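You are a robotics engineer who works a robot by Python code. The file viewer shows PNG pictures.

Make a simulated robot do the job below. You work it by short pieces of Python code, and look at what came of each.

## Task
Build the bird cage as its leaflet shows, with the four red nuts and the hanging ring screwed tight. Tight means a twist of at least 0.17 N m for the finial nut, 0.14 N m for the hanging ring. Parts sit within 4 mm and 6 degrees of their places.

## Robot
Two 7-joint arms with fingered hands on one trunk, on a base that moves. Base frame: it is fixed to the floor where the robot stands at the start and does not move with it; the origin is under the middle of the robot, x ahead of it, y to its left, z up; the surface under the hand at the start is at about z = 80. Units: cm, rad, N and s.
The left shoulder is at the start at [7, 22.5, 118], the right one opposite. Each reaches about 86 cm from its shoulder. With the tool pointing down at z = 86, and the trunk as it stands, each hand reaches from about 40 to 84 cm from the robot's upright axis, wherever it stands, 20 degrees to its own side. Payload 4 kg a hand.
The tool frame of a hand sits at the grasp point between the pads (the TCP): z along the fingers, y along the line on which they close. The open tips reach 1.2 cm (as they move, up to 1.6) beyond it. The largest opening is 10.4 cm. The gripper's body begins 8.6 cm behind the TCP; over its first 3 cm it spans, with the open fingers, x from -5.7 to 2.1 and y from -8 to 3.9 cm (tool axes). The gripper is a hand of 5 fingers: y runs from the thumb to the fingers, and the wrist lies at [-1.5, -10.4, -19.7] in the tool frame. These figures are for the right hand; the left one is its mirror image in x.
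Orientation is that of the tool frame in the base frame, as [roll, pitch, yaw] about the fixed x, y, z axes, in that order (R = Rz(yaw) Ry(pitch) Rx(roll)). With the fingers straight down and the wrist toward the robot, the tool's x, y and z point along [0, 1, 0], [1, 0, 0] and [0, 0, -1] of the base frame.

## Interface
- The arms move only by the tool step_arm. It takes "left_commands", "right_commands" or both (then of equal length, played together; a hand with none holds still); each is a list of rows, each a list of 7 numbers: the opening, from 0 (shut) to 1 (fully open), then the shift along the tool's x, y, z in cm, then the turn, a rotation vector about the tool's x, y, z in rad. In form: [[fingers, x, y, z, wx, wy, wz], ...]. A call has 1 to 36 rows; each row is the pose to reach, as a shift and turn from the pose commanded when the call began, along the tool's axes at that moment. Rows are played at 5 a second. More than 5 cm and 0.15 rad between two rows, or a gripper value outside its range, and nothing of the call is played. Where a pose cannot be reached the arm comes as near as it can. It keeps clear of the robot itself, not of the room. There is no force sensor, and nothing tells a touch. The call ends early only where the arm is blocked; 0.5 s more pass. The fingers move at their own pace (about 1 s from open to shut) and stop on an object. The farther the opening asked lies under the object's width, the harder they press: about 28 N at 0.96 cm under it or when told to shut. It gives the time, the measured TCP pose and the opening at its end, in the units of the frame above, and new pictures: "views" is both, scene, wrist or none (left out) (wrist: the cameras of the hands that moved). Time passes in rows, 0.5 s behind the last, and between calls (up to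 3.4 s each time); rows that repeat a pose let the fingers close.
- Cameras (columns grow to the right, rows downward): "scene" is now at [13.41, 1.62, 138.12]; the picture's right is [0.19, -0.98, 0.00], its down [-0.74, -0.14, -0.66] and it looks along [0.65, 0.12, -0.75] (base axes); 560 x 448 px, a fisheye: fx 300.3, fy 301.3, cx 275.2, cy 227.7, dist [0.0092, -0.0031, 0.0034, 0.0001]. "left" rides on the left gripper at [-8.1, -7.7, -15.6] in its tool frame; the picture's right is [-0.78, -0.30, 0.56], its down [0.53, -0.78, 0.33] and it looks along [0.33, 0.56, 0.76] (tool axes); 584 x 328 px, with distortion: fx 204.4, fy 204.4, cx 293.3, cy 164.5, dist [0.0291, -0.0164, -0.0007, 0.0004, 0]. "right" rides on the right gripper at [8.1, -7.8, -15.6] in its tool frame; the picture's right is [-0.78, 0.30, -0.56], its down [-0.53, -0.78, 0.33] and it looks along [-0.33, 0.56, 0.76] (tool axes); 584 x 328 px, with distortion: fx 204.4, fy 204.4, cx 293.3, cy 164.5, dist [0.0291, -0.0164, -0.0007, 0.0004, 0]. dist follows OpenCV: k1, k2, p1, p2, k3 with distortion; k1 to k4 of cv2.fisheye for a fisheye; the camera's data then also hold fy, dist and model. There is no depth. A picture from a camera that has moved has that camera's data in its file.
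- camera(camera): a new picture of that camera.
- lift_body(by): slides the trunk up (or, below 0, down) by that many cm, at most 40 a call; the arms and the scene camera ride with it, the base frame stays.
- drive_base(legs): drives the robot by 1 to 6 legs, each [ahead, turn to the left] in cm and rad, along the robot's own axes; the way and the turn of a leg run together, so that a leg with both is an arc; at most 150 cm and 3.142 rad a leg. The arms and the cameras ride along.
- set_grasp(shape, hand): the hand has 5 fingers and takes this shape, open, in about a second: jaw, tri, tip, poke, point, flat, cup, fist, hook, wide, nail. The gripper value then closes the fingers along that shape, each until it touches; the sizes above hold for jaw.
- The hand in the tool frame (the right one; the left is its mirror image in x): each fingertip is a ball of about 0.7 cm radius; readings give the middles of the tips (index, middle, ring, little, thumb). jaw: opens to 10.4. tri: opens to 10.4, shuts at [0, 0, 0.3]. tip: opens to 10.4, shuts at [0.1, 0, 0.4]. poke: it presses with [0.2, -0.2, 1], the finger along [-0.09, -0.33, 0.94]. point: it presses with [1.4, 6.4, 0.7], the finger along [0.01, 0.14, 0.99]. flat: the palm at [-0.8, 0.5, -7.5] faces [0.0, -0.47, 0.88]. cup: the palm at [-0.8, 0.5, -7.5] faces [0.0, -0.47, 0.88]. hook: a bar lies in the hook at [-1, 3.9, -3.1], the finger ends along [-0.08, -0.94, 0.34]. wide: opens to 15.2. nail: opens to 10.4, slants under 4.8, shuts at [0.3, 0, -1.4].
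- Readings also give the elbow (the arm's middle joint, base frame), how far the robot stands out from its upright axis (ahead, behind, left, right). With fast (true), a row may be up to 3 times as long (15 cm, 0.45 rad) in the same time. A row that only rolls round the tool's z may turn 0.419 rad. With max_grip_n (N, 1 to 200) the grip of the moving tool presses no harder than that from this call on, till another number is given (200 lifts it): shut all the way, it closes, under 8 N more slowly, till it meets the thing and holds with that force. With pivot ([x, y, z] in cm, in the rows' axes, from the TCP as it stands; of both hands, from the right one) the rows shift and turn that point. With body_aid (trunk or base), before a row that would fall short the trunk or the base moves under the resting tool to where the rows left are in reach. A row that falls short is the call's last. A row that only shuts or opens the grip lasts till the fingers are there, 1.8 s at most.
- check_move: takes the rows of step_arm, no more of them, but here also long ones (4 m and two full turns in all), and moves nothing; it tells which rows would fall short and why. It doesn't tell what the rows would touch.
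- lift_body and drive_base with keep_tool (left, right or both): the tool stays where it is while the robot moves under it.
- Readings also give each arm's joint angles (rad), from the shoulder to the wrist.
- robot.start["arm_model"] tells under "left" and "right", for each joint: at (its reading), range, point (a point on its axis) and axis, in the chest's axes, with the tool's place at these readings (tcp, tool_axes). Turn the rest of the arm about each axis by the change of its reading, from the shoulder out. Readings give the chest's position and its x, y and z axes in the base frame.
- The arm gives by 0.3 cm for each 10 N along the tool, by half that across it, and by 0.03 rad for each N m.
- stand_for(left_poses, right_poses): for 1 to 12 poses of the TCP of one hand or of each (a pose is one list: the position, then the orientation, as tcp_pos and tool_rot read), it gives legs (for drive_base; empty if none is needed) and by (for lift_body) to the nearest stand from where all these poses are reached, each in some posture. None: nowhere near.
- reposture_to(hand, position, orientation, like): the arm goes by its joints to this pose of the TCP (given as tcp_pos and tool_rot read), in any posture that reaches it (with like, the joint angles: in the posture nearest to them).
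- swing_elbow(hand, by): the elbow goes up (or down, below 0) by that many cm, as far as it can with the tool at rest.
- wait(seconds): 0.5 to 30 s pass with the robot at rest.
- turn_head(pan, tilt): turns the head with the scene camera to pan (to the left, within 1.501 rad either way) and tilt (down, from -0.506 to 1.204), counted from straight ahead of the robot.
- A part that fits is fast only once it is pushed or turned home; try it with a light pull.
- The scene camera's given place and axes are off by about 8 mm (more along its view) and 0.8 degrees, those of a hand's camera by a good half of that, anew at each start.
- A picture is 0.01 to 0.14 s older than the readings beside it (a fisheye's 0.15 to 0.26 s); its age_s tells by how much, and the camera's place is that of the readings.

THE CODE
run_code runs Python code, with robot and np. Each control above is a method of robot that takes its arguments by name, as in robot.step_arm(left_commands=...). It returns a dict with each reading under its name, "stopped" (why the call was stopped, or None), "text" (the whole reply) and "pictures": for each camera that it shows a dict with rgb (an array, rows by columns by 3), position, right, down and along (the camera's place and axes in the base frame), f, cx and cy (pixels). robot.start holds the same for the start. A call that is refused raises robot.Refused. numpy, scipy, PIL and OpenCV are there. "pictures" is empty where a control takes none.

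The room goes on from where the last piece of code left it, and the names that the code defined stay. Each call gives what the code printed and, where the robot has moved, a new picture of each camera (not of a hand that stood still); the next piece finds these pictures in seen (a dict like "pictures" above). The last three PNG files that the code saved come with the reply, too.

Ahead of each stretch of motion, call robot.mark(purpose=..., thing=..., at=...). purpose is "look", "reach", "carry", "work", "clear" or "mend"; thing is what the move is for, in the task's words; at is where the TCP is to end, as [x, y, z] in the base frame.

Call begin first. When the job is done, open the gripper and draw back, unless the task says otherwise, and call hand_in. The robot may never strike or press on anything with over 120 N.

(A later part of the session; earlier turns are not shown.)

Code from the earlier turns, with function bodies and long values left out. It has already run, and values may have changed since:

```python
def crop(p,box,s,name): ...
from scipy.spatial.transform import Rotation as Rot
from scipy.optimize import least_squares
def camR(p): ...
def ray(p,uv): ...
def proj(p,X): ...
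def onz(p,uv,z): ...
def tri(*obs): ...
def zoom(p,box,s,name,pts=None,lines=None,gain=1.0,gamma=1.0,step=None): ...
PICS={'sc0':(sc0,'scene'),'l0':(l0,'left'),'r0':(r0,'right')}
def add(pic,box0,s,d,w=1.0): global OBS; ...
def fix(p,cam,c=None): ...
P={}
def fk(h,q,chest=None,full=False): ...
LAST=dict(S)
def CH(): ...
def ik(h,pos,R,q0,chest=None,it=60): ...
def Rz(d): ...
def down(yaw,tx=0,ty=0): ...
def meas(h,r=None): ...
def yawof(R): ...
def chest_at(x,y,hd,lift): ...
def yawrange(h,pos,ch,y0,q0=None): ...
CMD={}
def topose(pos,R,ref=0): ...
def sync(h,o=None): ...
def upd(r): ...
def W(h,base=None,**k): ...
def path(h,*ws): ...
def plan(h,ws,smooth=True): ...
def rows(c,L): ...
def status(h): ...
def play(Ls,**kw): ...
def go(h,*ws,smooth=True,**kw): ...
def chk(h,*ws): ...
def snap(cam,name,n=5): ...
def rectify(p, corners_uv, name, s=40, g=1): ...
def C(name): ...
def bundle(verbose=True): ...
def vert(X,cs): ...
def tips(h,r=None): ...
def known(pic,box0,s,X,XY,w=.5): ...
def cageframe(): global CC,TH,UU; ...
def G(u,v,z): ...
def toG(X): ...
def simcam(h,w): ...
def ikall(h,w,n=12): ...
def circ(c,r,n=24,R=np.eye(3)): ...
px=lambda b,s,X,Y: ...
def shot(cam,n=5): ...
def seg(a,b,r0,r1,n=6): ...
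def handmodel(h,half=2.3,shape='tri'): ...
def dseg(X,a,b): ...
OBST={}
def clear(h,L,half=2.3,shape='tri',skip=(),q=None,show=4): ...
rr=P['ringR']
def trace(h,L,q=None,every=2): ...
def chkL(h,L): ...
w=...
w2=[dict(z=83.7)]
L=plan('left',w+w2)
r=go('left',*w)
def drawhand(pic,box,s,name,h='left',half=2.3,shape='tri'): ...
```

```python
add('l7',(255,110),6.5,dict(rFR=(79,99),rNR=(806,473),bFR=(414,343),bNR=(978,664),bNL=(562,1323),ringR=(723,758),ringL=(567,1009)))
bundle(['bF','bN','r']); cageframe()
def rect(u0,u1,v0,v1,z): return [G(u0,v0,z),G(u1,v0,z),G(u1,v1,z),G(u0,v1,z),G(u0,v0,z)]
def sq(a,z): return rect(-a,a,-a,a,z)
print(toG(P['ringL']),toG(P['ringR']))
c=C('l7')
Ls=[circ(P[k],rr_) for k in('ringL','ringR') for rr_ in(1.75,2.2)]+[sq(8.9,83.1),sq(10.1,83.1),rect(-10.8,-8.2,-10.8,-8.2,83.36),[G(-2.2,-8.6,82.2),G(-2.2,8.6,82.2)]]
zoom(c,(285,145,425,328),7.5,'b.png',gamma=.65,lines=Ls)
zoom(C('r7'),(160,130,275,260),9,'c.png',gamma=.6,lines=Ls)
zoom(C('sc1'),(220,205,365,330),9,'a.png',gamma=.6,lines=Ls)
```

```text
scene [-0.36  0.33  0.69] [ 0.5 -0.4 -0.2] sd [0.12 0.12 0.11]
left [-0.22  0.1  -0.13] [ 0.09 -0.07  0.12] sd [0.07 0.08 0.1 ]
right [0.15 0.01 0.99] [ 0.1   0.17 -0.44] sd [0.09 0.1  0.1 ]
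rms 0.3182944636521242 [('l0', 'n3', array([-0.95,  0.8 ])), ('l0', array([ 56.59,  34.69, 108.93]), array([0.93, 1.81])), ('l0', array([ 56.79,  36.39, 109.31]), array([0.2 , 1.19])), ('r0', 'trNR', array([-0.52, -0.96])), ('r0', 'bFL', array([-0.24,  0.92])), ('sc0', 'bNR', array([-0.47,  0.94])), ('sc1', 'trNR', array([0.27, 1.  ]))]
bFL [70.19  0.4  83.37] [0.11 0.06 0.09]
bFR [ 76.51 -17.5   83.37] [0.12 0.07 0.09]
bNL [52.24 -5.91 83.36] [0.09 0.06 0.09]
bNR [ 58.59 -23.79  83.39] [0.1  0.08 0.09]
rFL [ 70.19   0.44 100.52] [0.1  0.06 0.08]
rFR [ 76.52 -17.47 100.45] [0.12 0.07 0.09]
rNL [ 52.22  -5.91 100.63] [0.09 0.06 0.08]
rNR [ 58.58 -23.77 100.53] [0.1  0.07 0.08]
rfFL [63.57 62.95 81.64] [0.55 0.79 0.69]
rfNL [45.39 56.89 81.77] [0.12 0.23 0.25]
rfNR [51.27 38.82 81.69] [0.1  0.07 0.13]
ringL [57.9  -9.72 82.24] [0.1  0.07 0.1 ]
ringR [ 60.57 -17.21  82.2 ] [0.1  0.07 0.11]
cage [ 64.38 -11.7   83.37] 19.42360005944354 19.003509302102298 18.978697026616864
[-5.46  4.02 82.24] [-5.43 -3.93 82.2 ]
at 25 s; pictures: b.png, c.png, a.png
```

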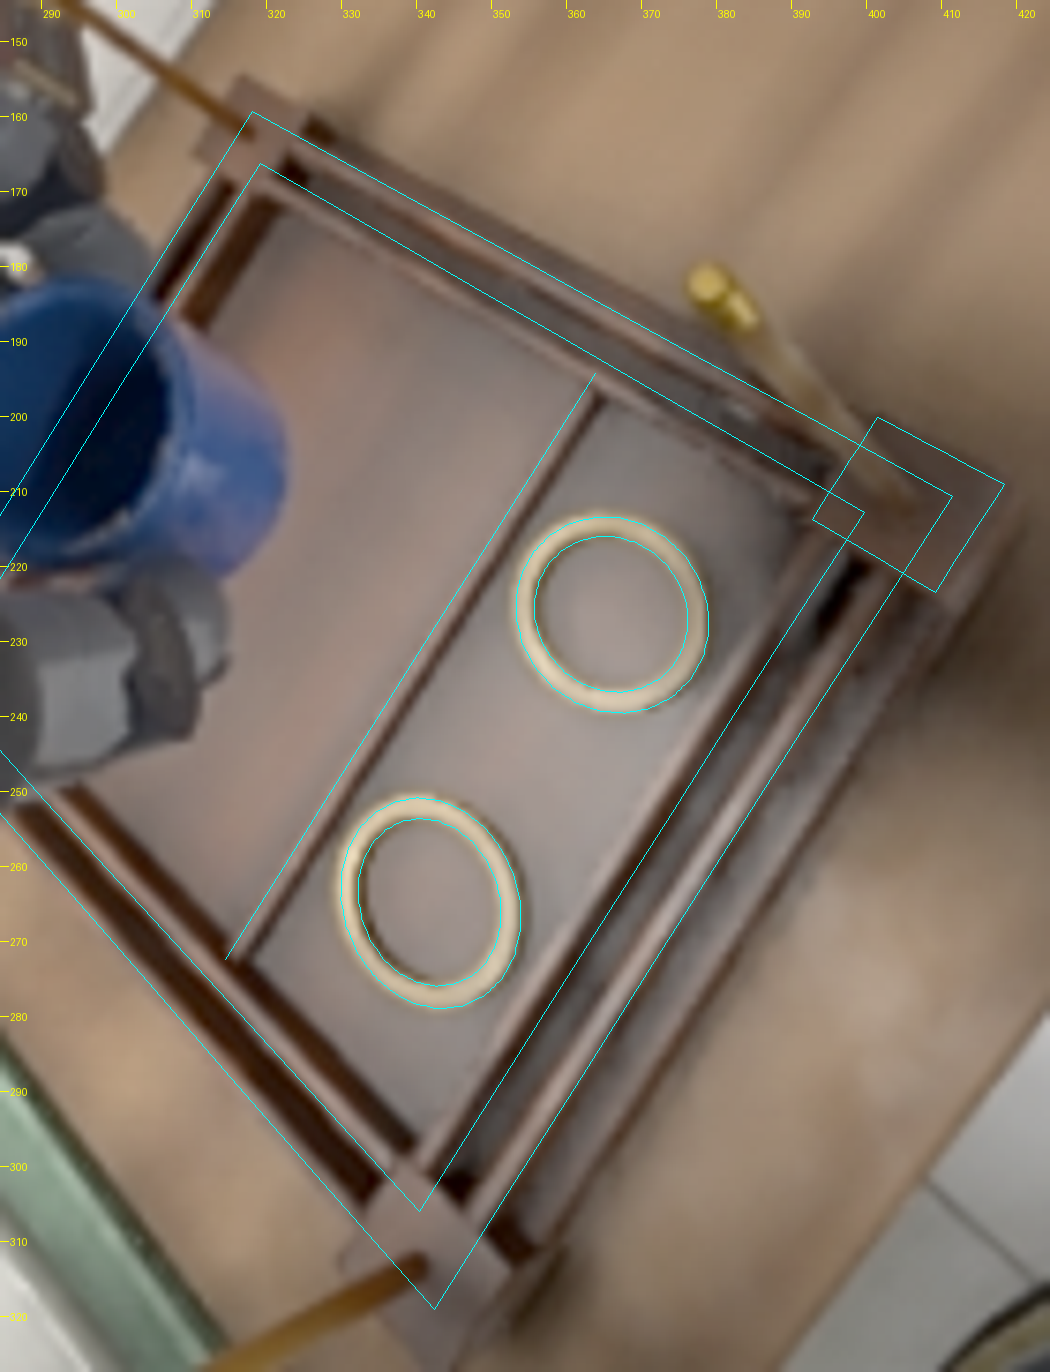

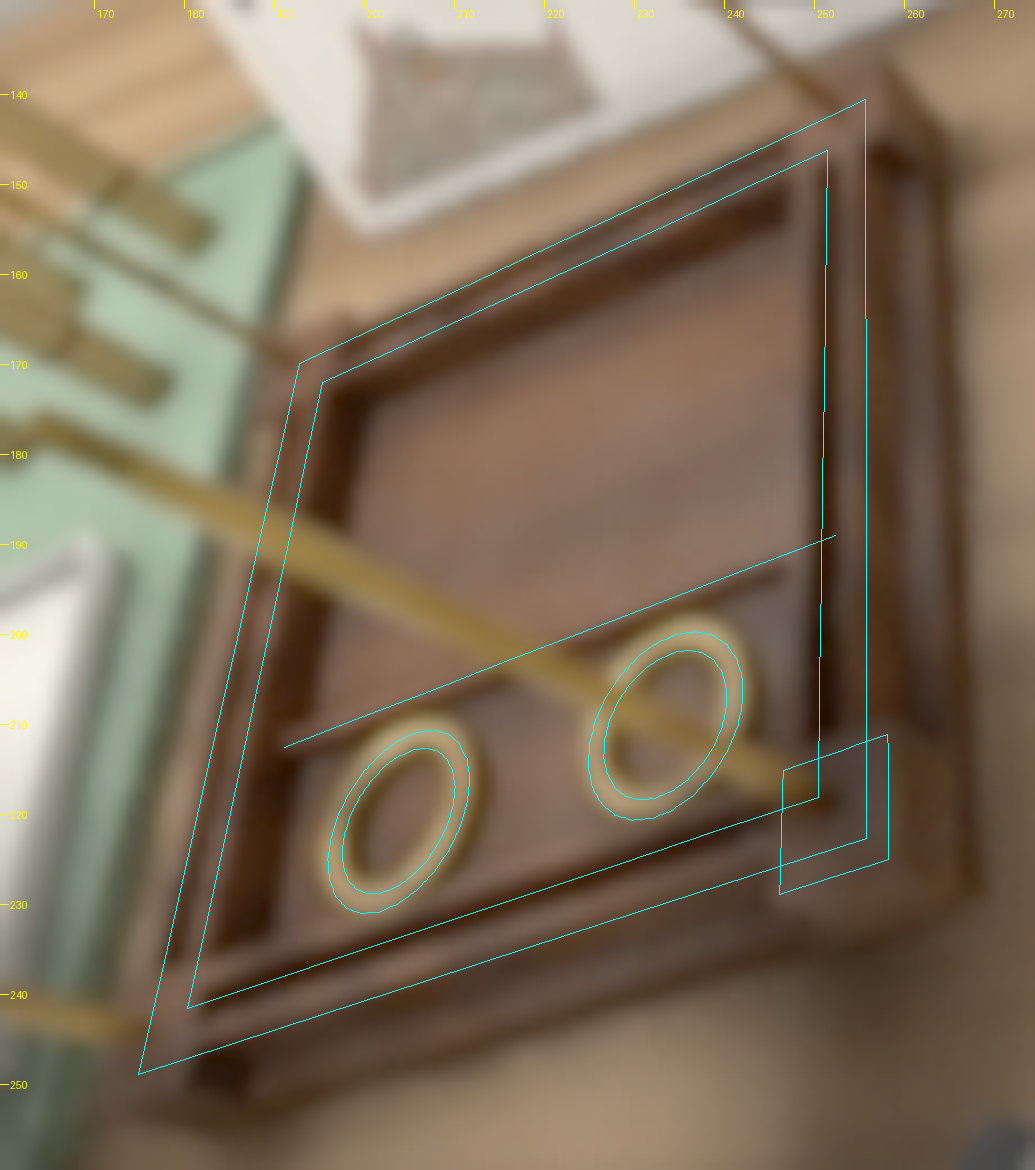

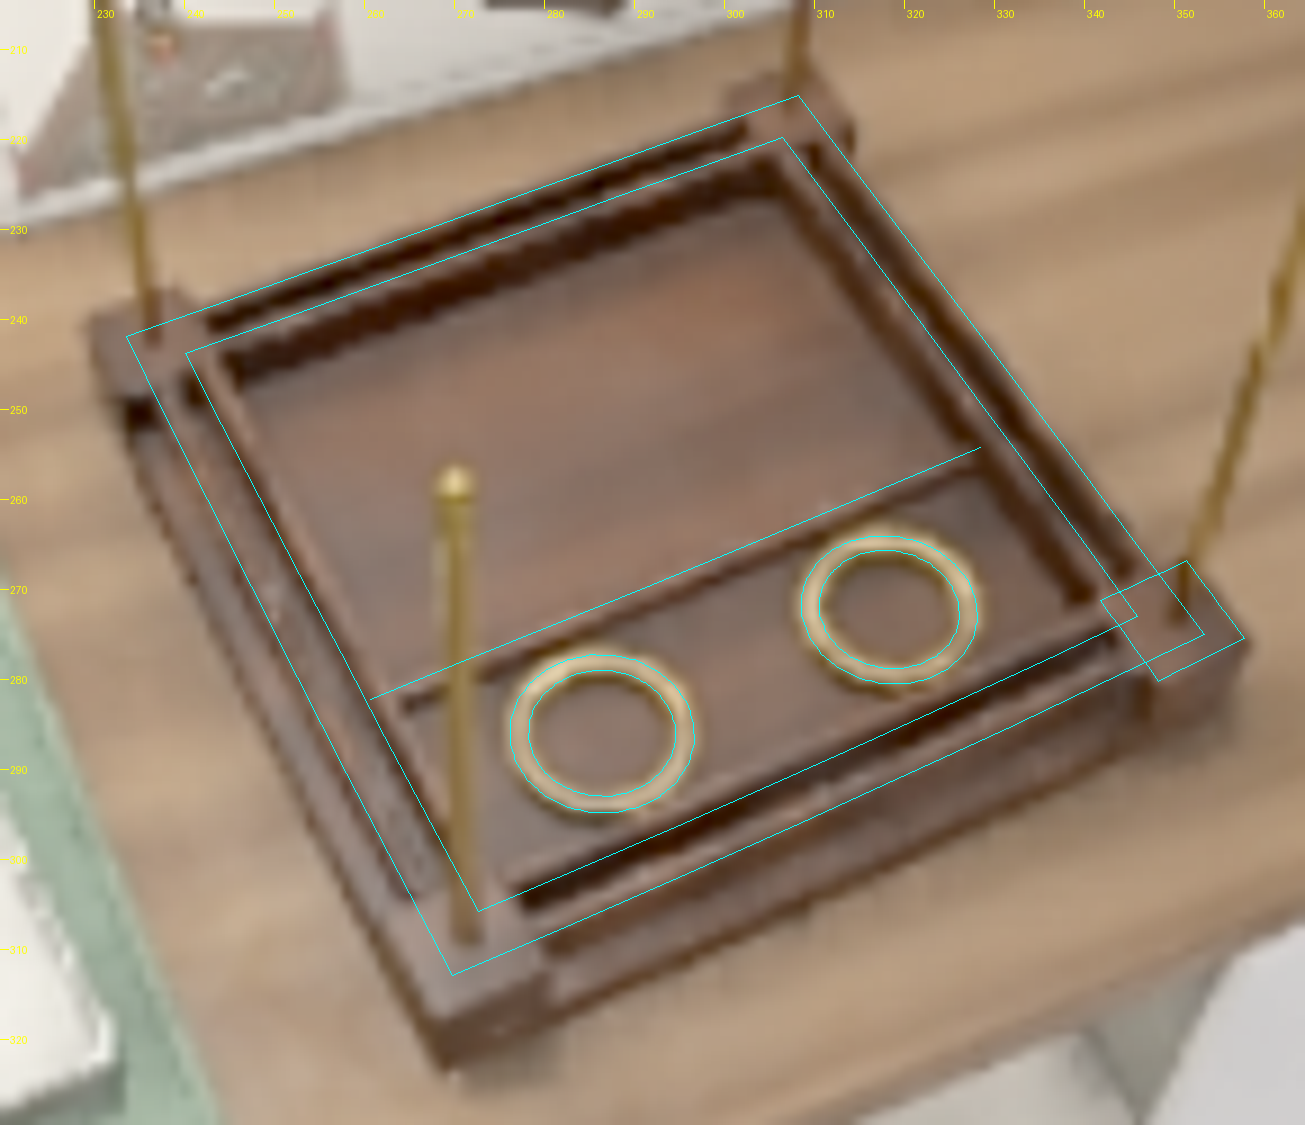

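```python
for k in('FL','FR','NL','NR'): OBST['rod'+k]=(P['b'+k],P['r'+k],.35)
rr=P['ringR']
for y in(10,0,-20,-30,-40,-50,-60):
    print(y,end=' '); clear('left',plan('left',[dict(p=(rr[0],rr[1],99),yaw=y),dict(z=83.8)]),show=2)
w=CMD['left']; R=down(*w[3:6]); ctr=w[:3]+R@[0,.05,-.75]
Ls=[circ(ctr,1.72),circ(ctr-[0,0,.2],1.6),circ(ctr-[0,0,3],1.6)]
zoom(C('l7'),(265,170,335,235),12,'a.png',gamma=.65,lines=Ls)
zoom(C('r7'),(80,120,155,185),12,'b.png',gamma=.65,lines=Ls,pts=tips('left'))
zoom(C('sc7'),(310,175,355,225),14,'c.png',gamma=.65,lines=Ls,pts=tips('left'))
```

```text
10 ik err 0.0 margin 0.22 q [ 1.41  0.17 -1.86  1.69  0.81 -1.61  2.13] elbow [ 57.08  11.24 112.82] [('rodNL', 2.1, 8, 'arm'), ('rodNR', 3.1, 8, (-9.0, -8.0, -17.0))]
0 ik err 0.0 margin 0.24 q [ 1.36  0.23 -1.81  1.74  0.7  -1.55  1.95] elbow [ 57.17  13.49 111.45] [('rodNL', 1.3, 7, 'arm'), ('rodNR', 4.0, 7, (-9.0, -8.0, -17.0))]
-20 ik err 0.0 margin 0.27 q [ 1.29  0.36 -1.73  1.82  0.59 -1.37  1.6 ] elbow [ 56.95  17.7  109.59] [('rodNL', 0.2, 7, 'arm'), ('rodNR', 4.4, 7, (-0.0, 0.0, -9.0))]
-30 ik err 0.0 margin 0.27 q [ 1.27  0.41 -1.7   1.84  0.59 -1.26  1.41] elbow [ 56.74  19.54 109.08] [('rodNL', -0.1, 8, 'arm'), ('rodNR', 4.1, 5, (-1.0, 2.0, -8.0))]
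-40 ik err 0.0 margin 0.27 q [ 1.24  0.46 -1.66  1.84  0.62 -1.14  1.21] elbow [ 56.45  21.15 108.61] [('rodNL', -0.1, 9, 'arm'), ('rodNR', 3.7, 9, (-1.0, 2.0, -8.0))]
-50 ik err 0.0 margin 0.27 q [ 1.23  0.5  -1.63  1.83  0.69 -1.02  0.98] elbow [ 56.2   22.41 108.38] [('rodNL', 0.6, 11, (2.0, -10.0, -20.0)), ('rodNR', 3.3, 11, (-1.0, 2.0, -8.0))]
-60 ik err 0.0 margin 0.27 q [ 1.21  0.52 -1.6   1.8   0.8  -0.92  0.73] elbow [ 55.97  23.29 108.12] [('rodNL', 1.5, 12, (2.0, -10.0, -20.0)), ('rodNR', 2.9, 9, (-1.0, 3.0, -6.0))]
at 25 s; pictures: a.png, b.png, c.png
```

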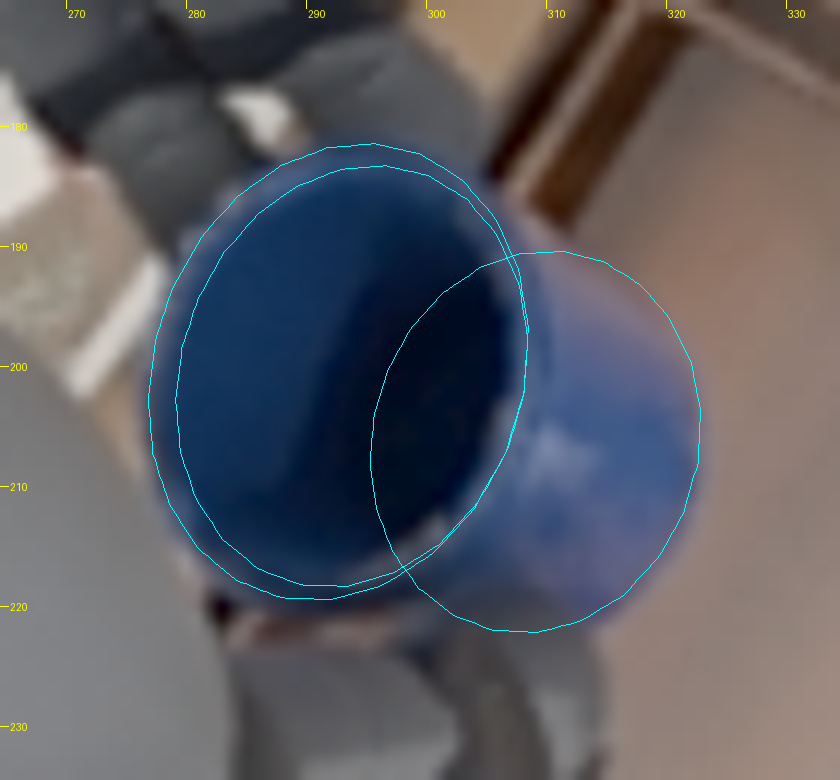

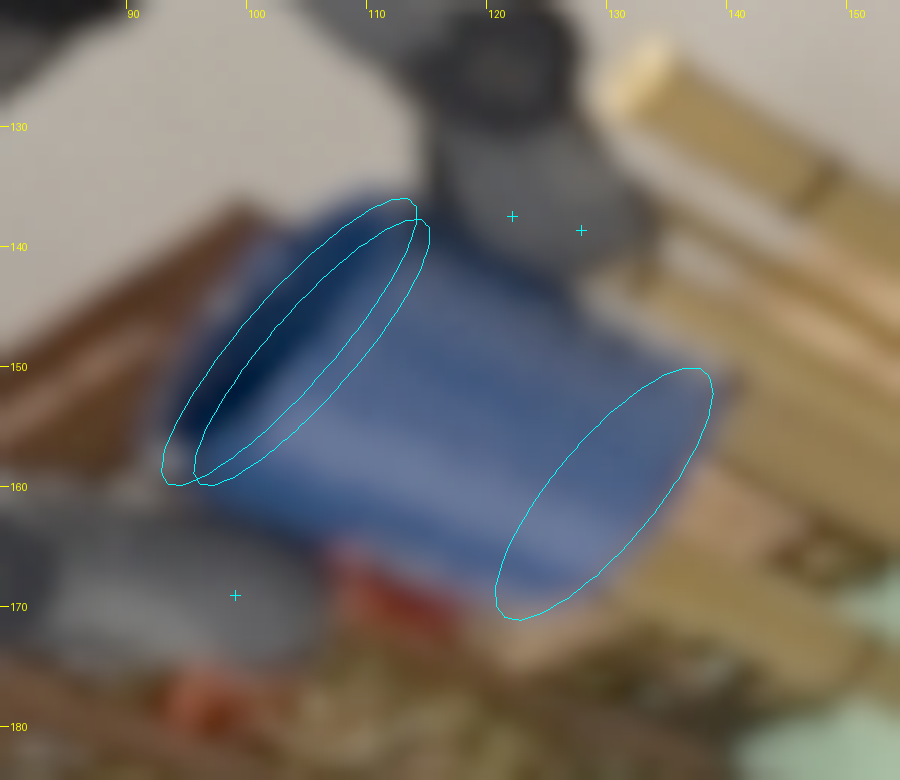

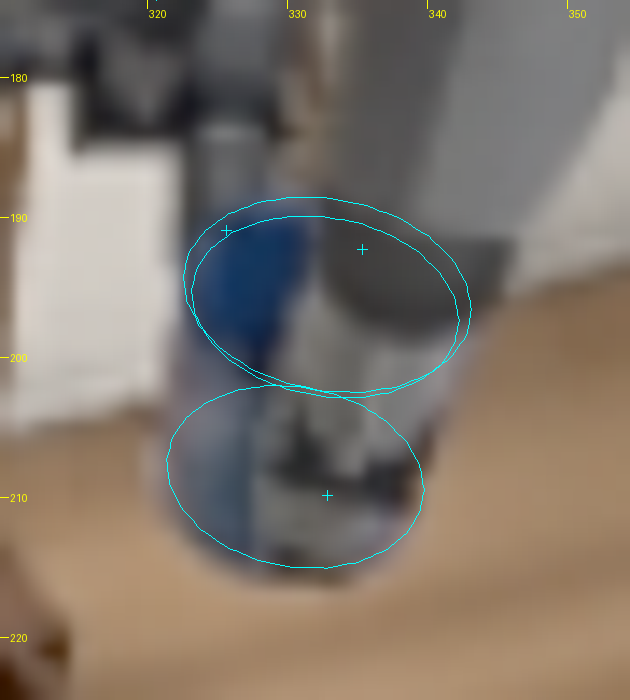

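```python
r=go('left',dict(p=(rr[0],rr[1],97),yaw=8,v=3),dict(z=85.1,v=3))
snap('left','l8');snap('right','r8')
def cupl(): 
    w=CMD['left']; R=down(*w[3:6]); ctr=w[:3]+R@[0,.02,-.9]; return [circ(ctr,1.75),circ(ctr-[0,0,3.2],1.63)]
Ls=cupl()+[circ(P['ringR'],x) for x in(1.75,2.2)]
zoom(C('l8'),(260,165,350,245),11,'a.png',gamma=.65,lines=Ls)
zoom(C('r8'),(190,170,260,235),13,'b.png',gamma=.65,lines=Ls)
zoom(C('l8'),(260,165,350,245),11,'c.png',gamma=.65)
```

```text
left t 27.4 cmd [ 60.57 -17.21  85.1    8.     0.     0.     0.29] | err [-0.11  0.06  0.04] rot [-0.07  0.08  0.03] open 2.97 q [ 1.39  0.2  -1.77  1.73  0.77 -1.66  2.05] elb [57.39, 12.52, 111.63]
at 27 s; pictures: scene, left, a.png, b.png, c.png
```

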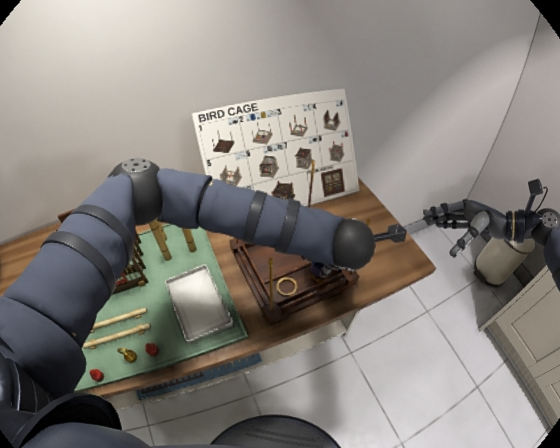

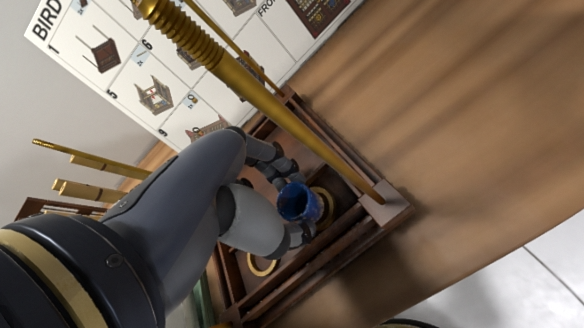

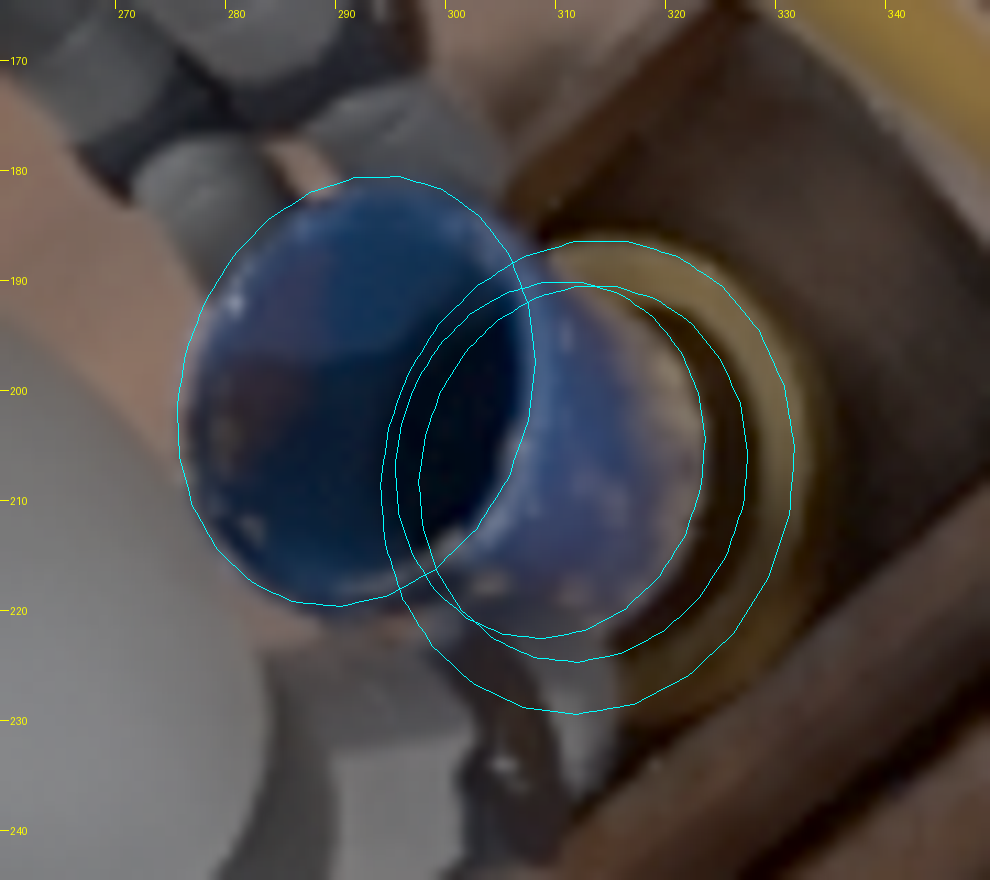

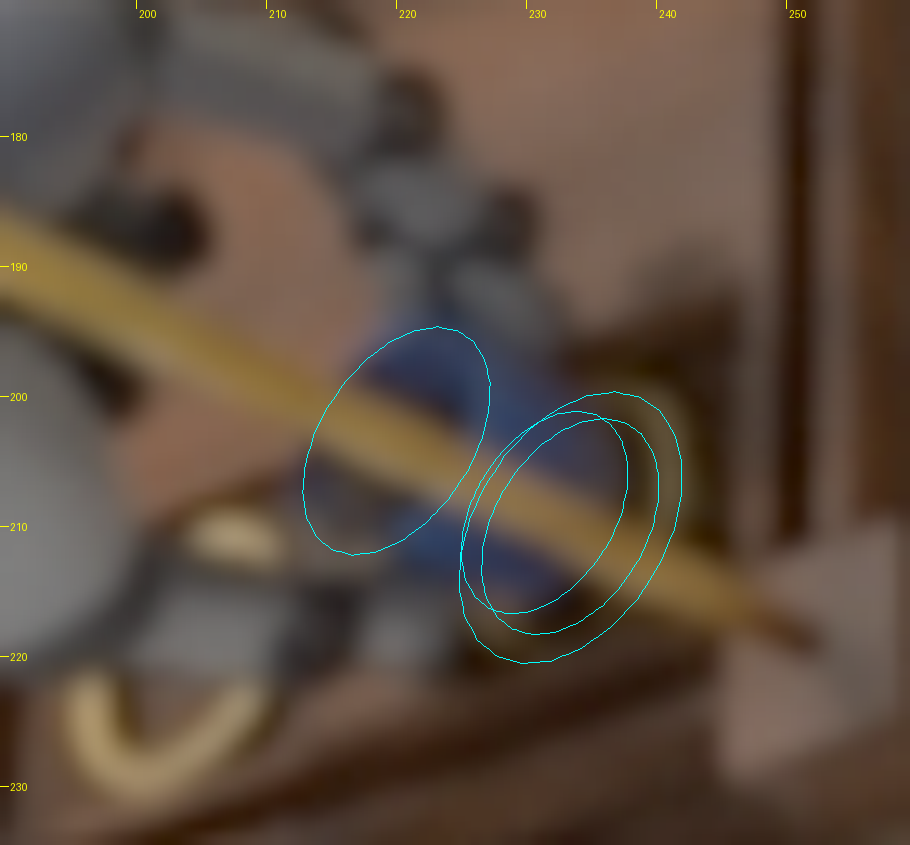

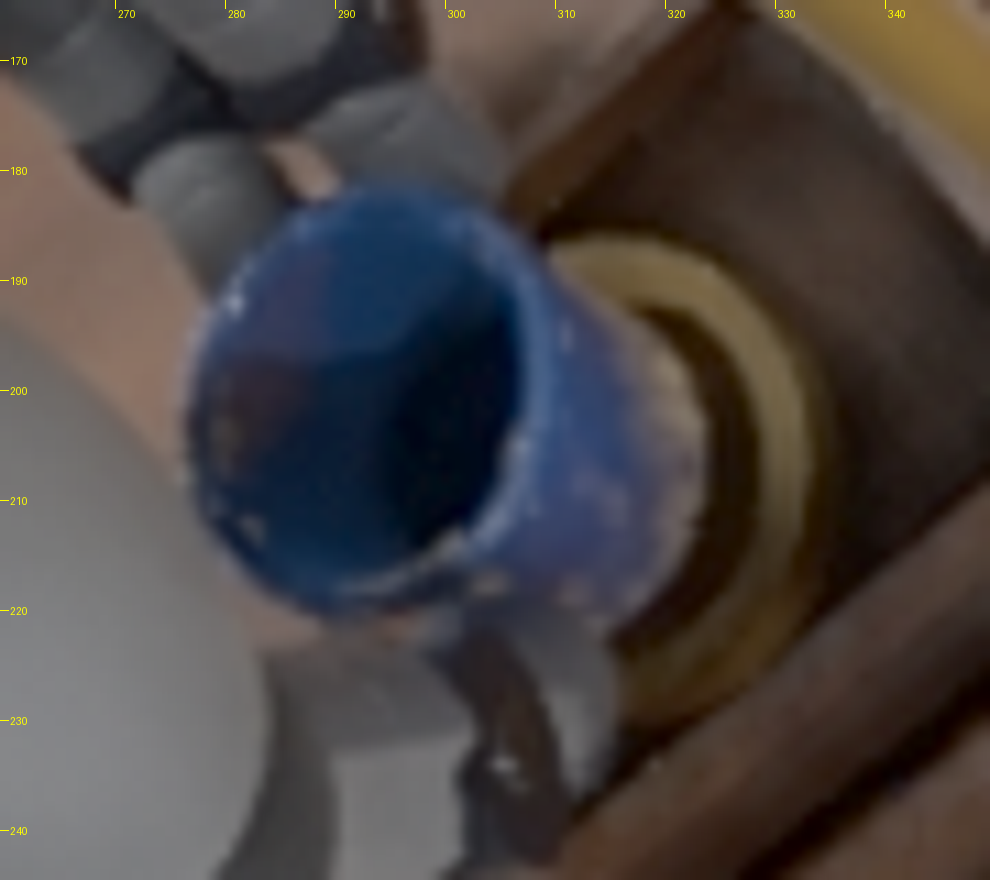

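```python
zoom(C('l8'),(110,0,290,130),7,'c.png',gamma=.7,pts=[P['rNR']-[0,0,z] for z in(0,1,2,3)])
r=go('left',dict(z=83.95,v=.6))
snap('left','l9');snap('right','r9')
Ls=cupl()+[circ(P['ringR'],x) for x in(1.75,2.2)]
zoom(C('l9'),(260,165,350,245),11,'a.png',gamma=.65,lines=Ls)
```

```text
left t 28.0 cmd [ 60.57 -17.21  83.95   8.     0.     0.     0.29] | err [-0.03  0.07  0.1 ] rot [-0.18  0.07  0.03] open 2.98 q [ 1.37  0.2  -1.78  1.72  0.75 -1.65  2.05] elb [56.96, 12.38, 110.97]
at 28 s; pictures: scene, left, c.png, a.png
```

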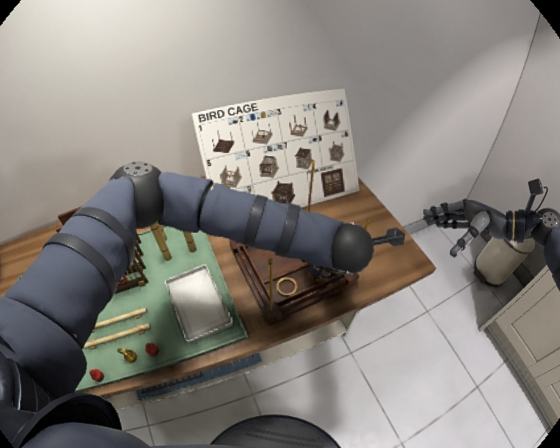

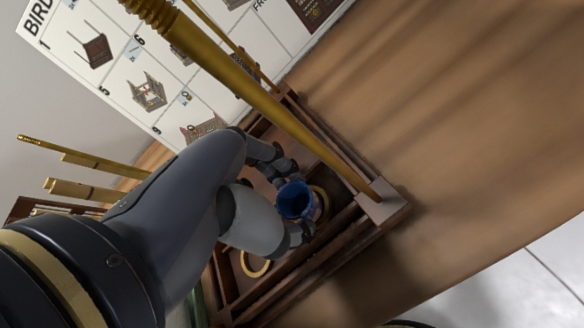

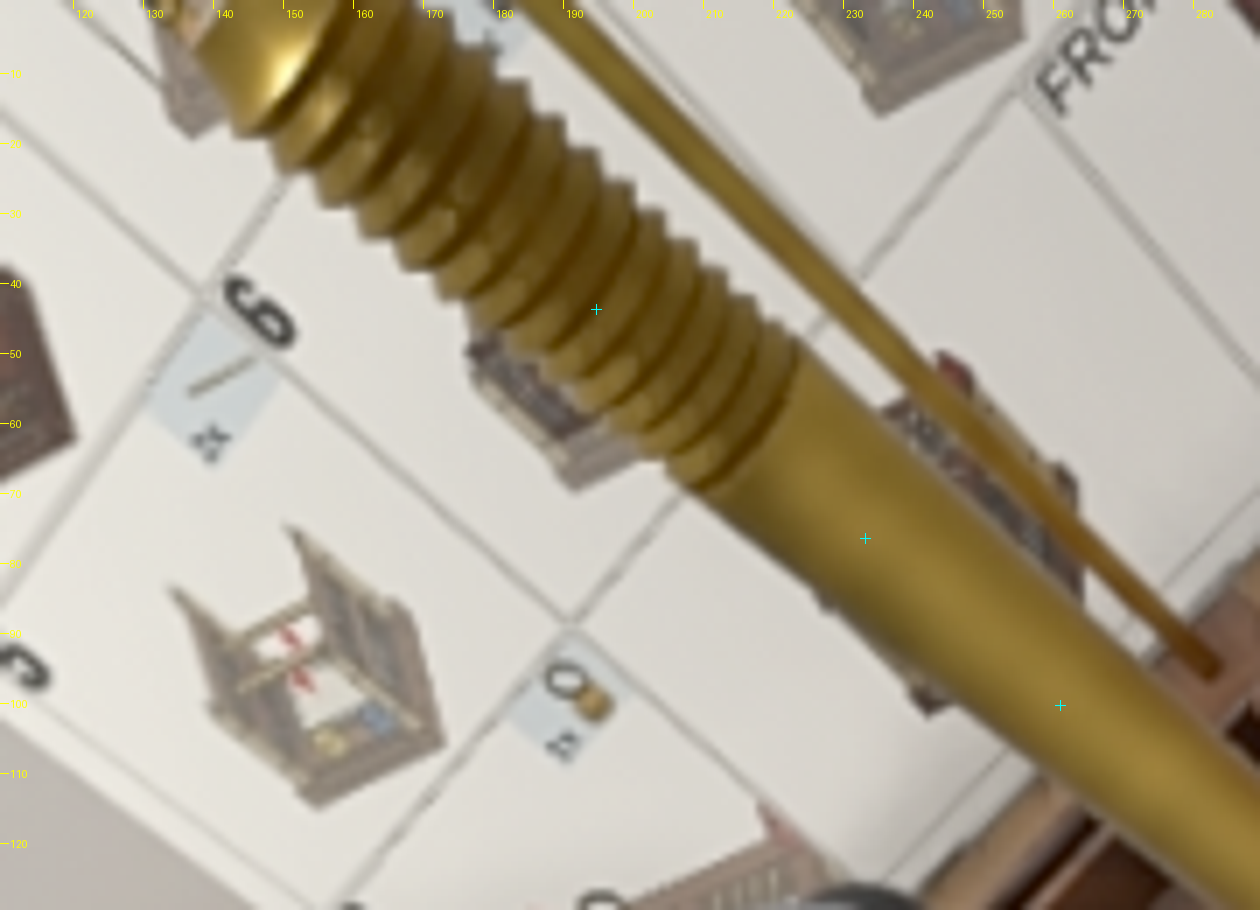

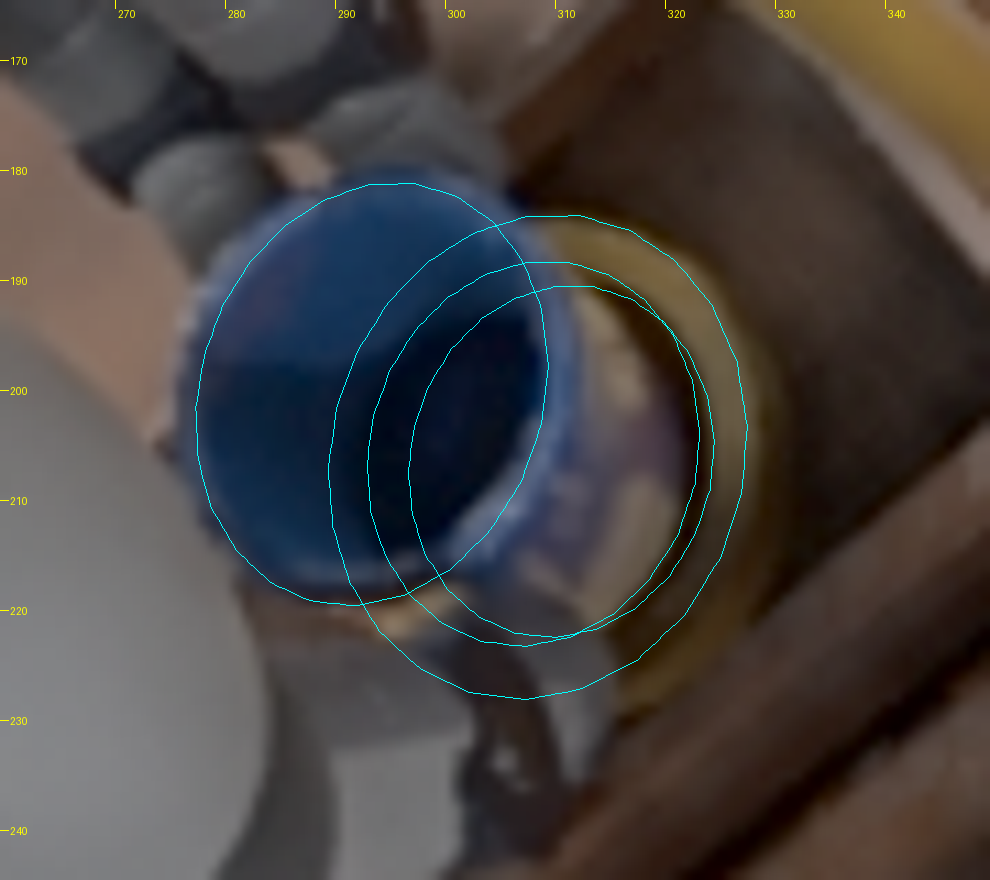

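```python
zoom(C('l9'),(260,165,350,245),11,'a.png',gamma=.55)
zoom(C('r9'),(200,180,255,230),16,'b.png',gamma=.6,lines=Ls)
snap('scene','sc9'); zoom(C('sc9'),(295,245,345,295),16,'c.png',gamma=.55,lines=Ls)
print(LAST['left_fingertips'])
```

```text
[[-0.86, 2.26, 0.45], [0.86, 2.33, 0.31], [2.43, -0.7, -5.6], [3.6, -0.8, -6.32], [0.09, -2.17, 0.27]]
at 28 s; pictures: a.png, b.png, c.png
```

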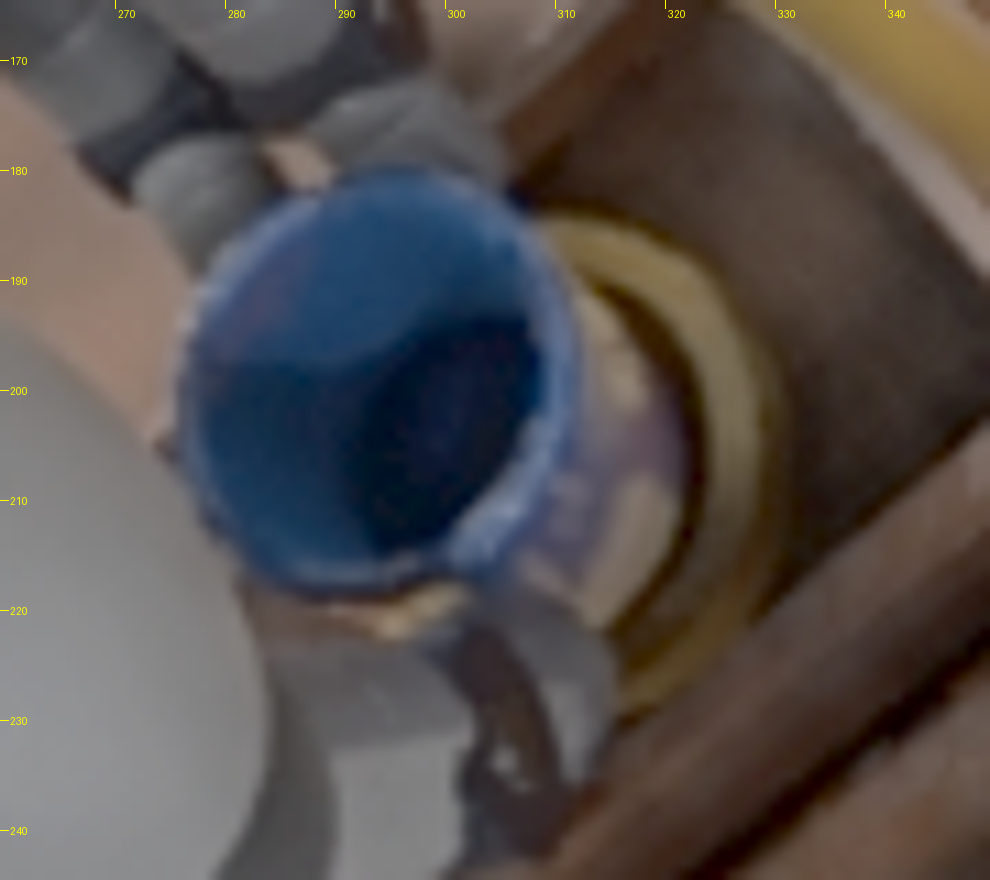

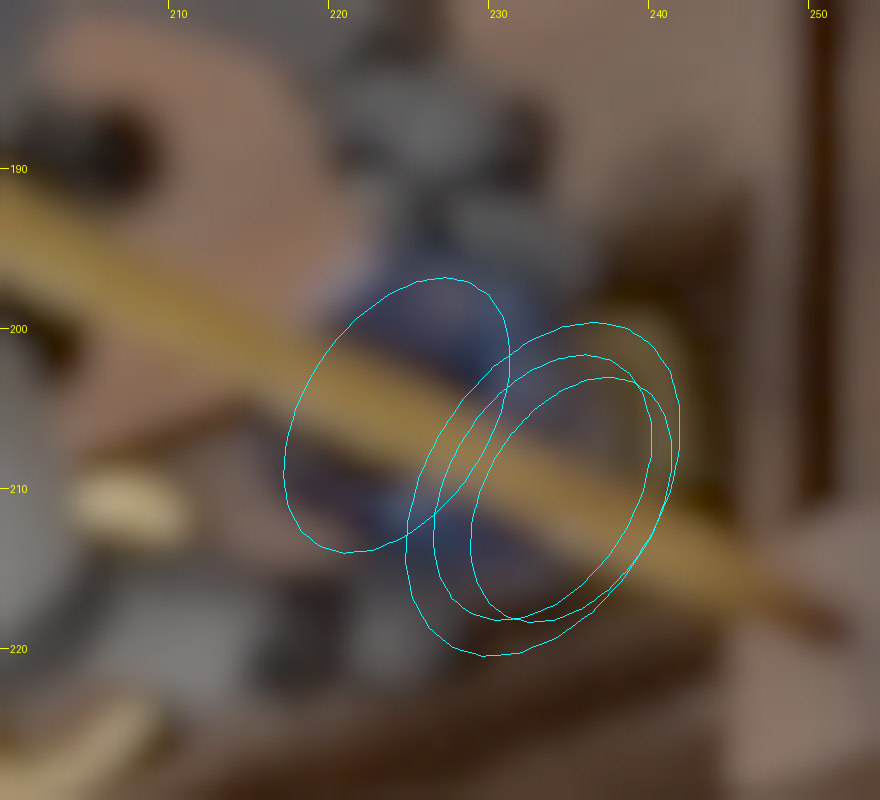

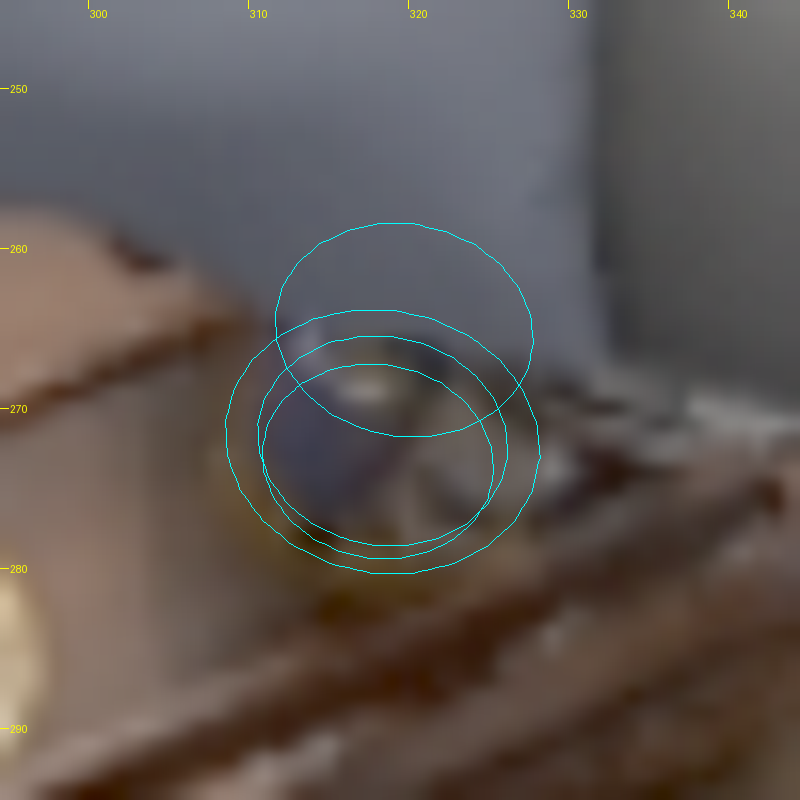

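```python
def fitcirc(items,c0,free_axis=True,prior=None,ax0=(0,0)):
    # items: (cam, uv list, h along axis, radius); returns centre, tilt (deg about x,y)
    def f(x):
        R=Rot.from_euler('xy',x[3:5],degrees=True).as_matrix() if free_axis else Rot.from_euler('xy',ax0,degrees=True).as_matrix(); r=[]
        for c,uv,h,rad in items:
            Q=proj(c,circ(x[:3]+R[:,2]*h,rad,180,R)); a,b=Q[:-1],Q[1:]
            for u in uv:
                d=b-a; t=np.clip(((u-a)*d).sum(1)/(d*d).sum(1),0,1); e=u-a-t[:,None]*d; j=np.argmin((e*e).sum(1))
                r.append((d[j,0]*e[j,1]-d[j,1]*e[j,0])/np.linalg.norm(d[j]))
        r=list(np.array(r)/.4)
        if prior is not None: r+=list((x[:3]-c0)/prior)
        return np.r_[r,x[3:5]/100]
    s=least_squares(f,np.r_[c0,ax0]); R=Rot.from_euler('xy',s.x[3:5],degrees=True).as_matrix()
    print('fit',s.x[:3],'axis',R[:,2]*100,'rms',np.sqrt(np.mean(s.fun**2))*.4); return s.x[:3],R
def PX(b,s,L): return np.array([px(b,s,*q) for q in L])
b0=(260,165)
c=C('l8'); w=PICS['l8'][0]['cmd']['left']
t8=fitcirc([(c,PX(b0,11,[(400,184),(490,212),(545,290),(556,380),(530,490),(450,585),(340,620),(250,585),(195,490),(185,400),(215,290),(290,212)]),0,1.75),(c,PX(b0,11,[(620,303),(675,345),(706,430),(695,520),(660,580)]),-3.2,1.63)],w[:3]+[0,0,.9],prior=[1,1,.1])
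r8=fitcirc([(c,PX(b0,11,[(560,243),(630,233),(720,265),(790,350),(812,450),(800,550)]),0,2.25),(c,PX(b0,11,[(660,305),(720,345),(760,440),(752,530),(710,600),(650,650)]),0,1.75)],P['ringR'],False,[1,1,.03])
c=C('l9'); w=CMD['left']
t9=fitcirc([(c,PX(b0,11,[(400,168),(480,182),(540,235),(577,340),(578,400),(556,480),(480,572),(420,590),(340,600),(260,578),(205,500),(178,420),(185,330),(230,245),(300,195)]),0,1.75),(c,PX(b0,11,[(580,285),(640,330),(680,410),(684,470),(665,540),(620,605)]),-3.2,1.63)],w[:3]+[0,0,1],prior=[1,1,.2])
r9=fitcirc([(c,PX(b0,11,[(560,212),(640,228),(720,295),(758,400),(755,500)]),0,2.25),(c,PX(b0,11,[(600,280),(670,330),(706,430),(695,530),(650,605)]),0,1.75)],P['ringR'],False,[1,1,.03])
print('bottom8',t8[0]-3.2*t8[1][:,2],'bottom9',t9[0]-3.2*t9[1][:,2])
```

```text
fit [ 60.46 -17.35  86.04] axis [-2.79 -5.2  99.83] rms 0.18820329012145848
fit [ 60.51 -17.33  82.2 ] axis [  0.   0. 100.] rms 0.2135277669393965
fit [ 60.4  -17.63  85.39] axis [ -4.57 -16.77  98.48] rms 0.350418805863439
fit [ 60.47 -17.28  82.2 ] axis [  0.   0. 100.] rms 0.24447123080630218
bottom8 [ 60.55 -17.19  82.84] bottom9 [ 60.55 -17.1   82.24]
at 28 s; pictures: none, as the robot has not moved
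```

```python
robot.mark(purpose='mend',thing='blue cup',at=[60.5,-17.45,83.75])
r=go('left',dict(d=(-.06,-.25,0),v=.15),dict(d=(0,0,-.25),v=.15),smooth=False)
snap('left','l10');snap('right','r10')
zoom(C('l10'),(260,165,350,245),11,'a.png',gamma=.55)
zoom(C('r10'),(200,180,255,230),16,'b.png',gamma=.6,lines=[circ(G(-5.45,-3.95,84.95),1.75)])
```

```text
left t 28.9 cmd [ 60.51 -17.46  83.7    8.     0.     0.     0.29] | err [-0.02  0.15  0.38] rot [-0.25  0.12 -0.08] open 2.98 q [ 1.36  0.19 -1.78  1.71  0.75 -1.64  2.05] elb [57.08, 12.26, 111.02]
at 29 s; pictures: scene, a.png, b.png
```

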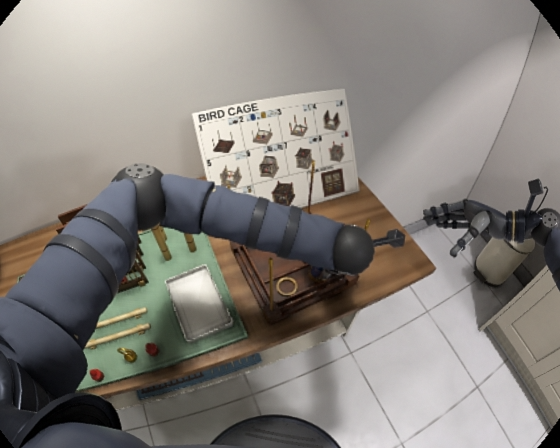

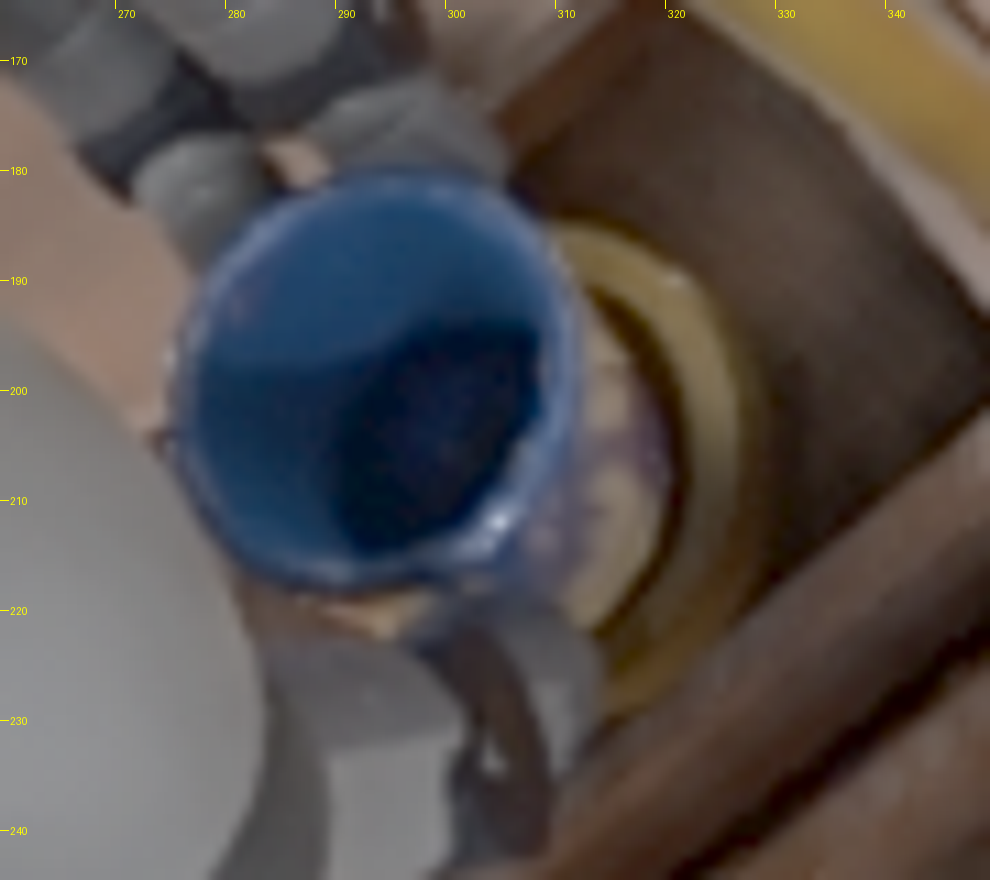

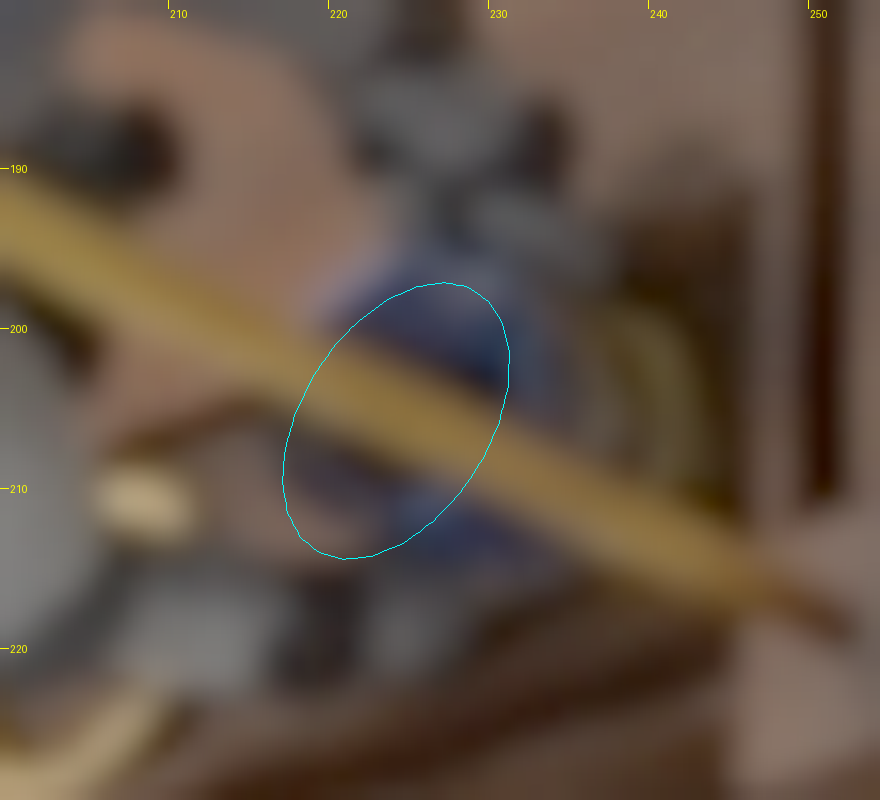

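```python
r=go('left',dict(z=84.9,v=.6))
snap('left','l11');snap('right','r11')
zoom(C('l11'),(260,165,350,245),11,'a.png',gamma=.55)
```

```text
left t 29.6 cmd [ 60.51 -17.46  84.9    8.     0.     0.     0.29] | err [-0.1   0.03  0.16] rot [-0.13  0.13 -0.08] open 2.95 q [ 1.38  0.19 -1.77  1.72  0.76 -1.66  2.05] elb [57.43, 12.26, 111.2]
at 30 s; pictures: scene, left, a.png
```

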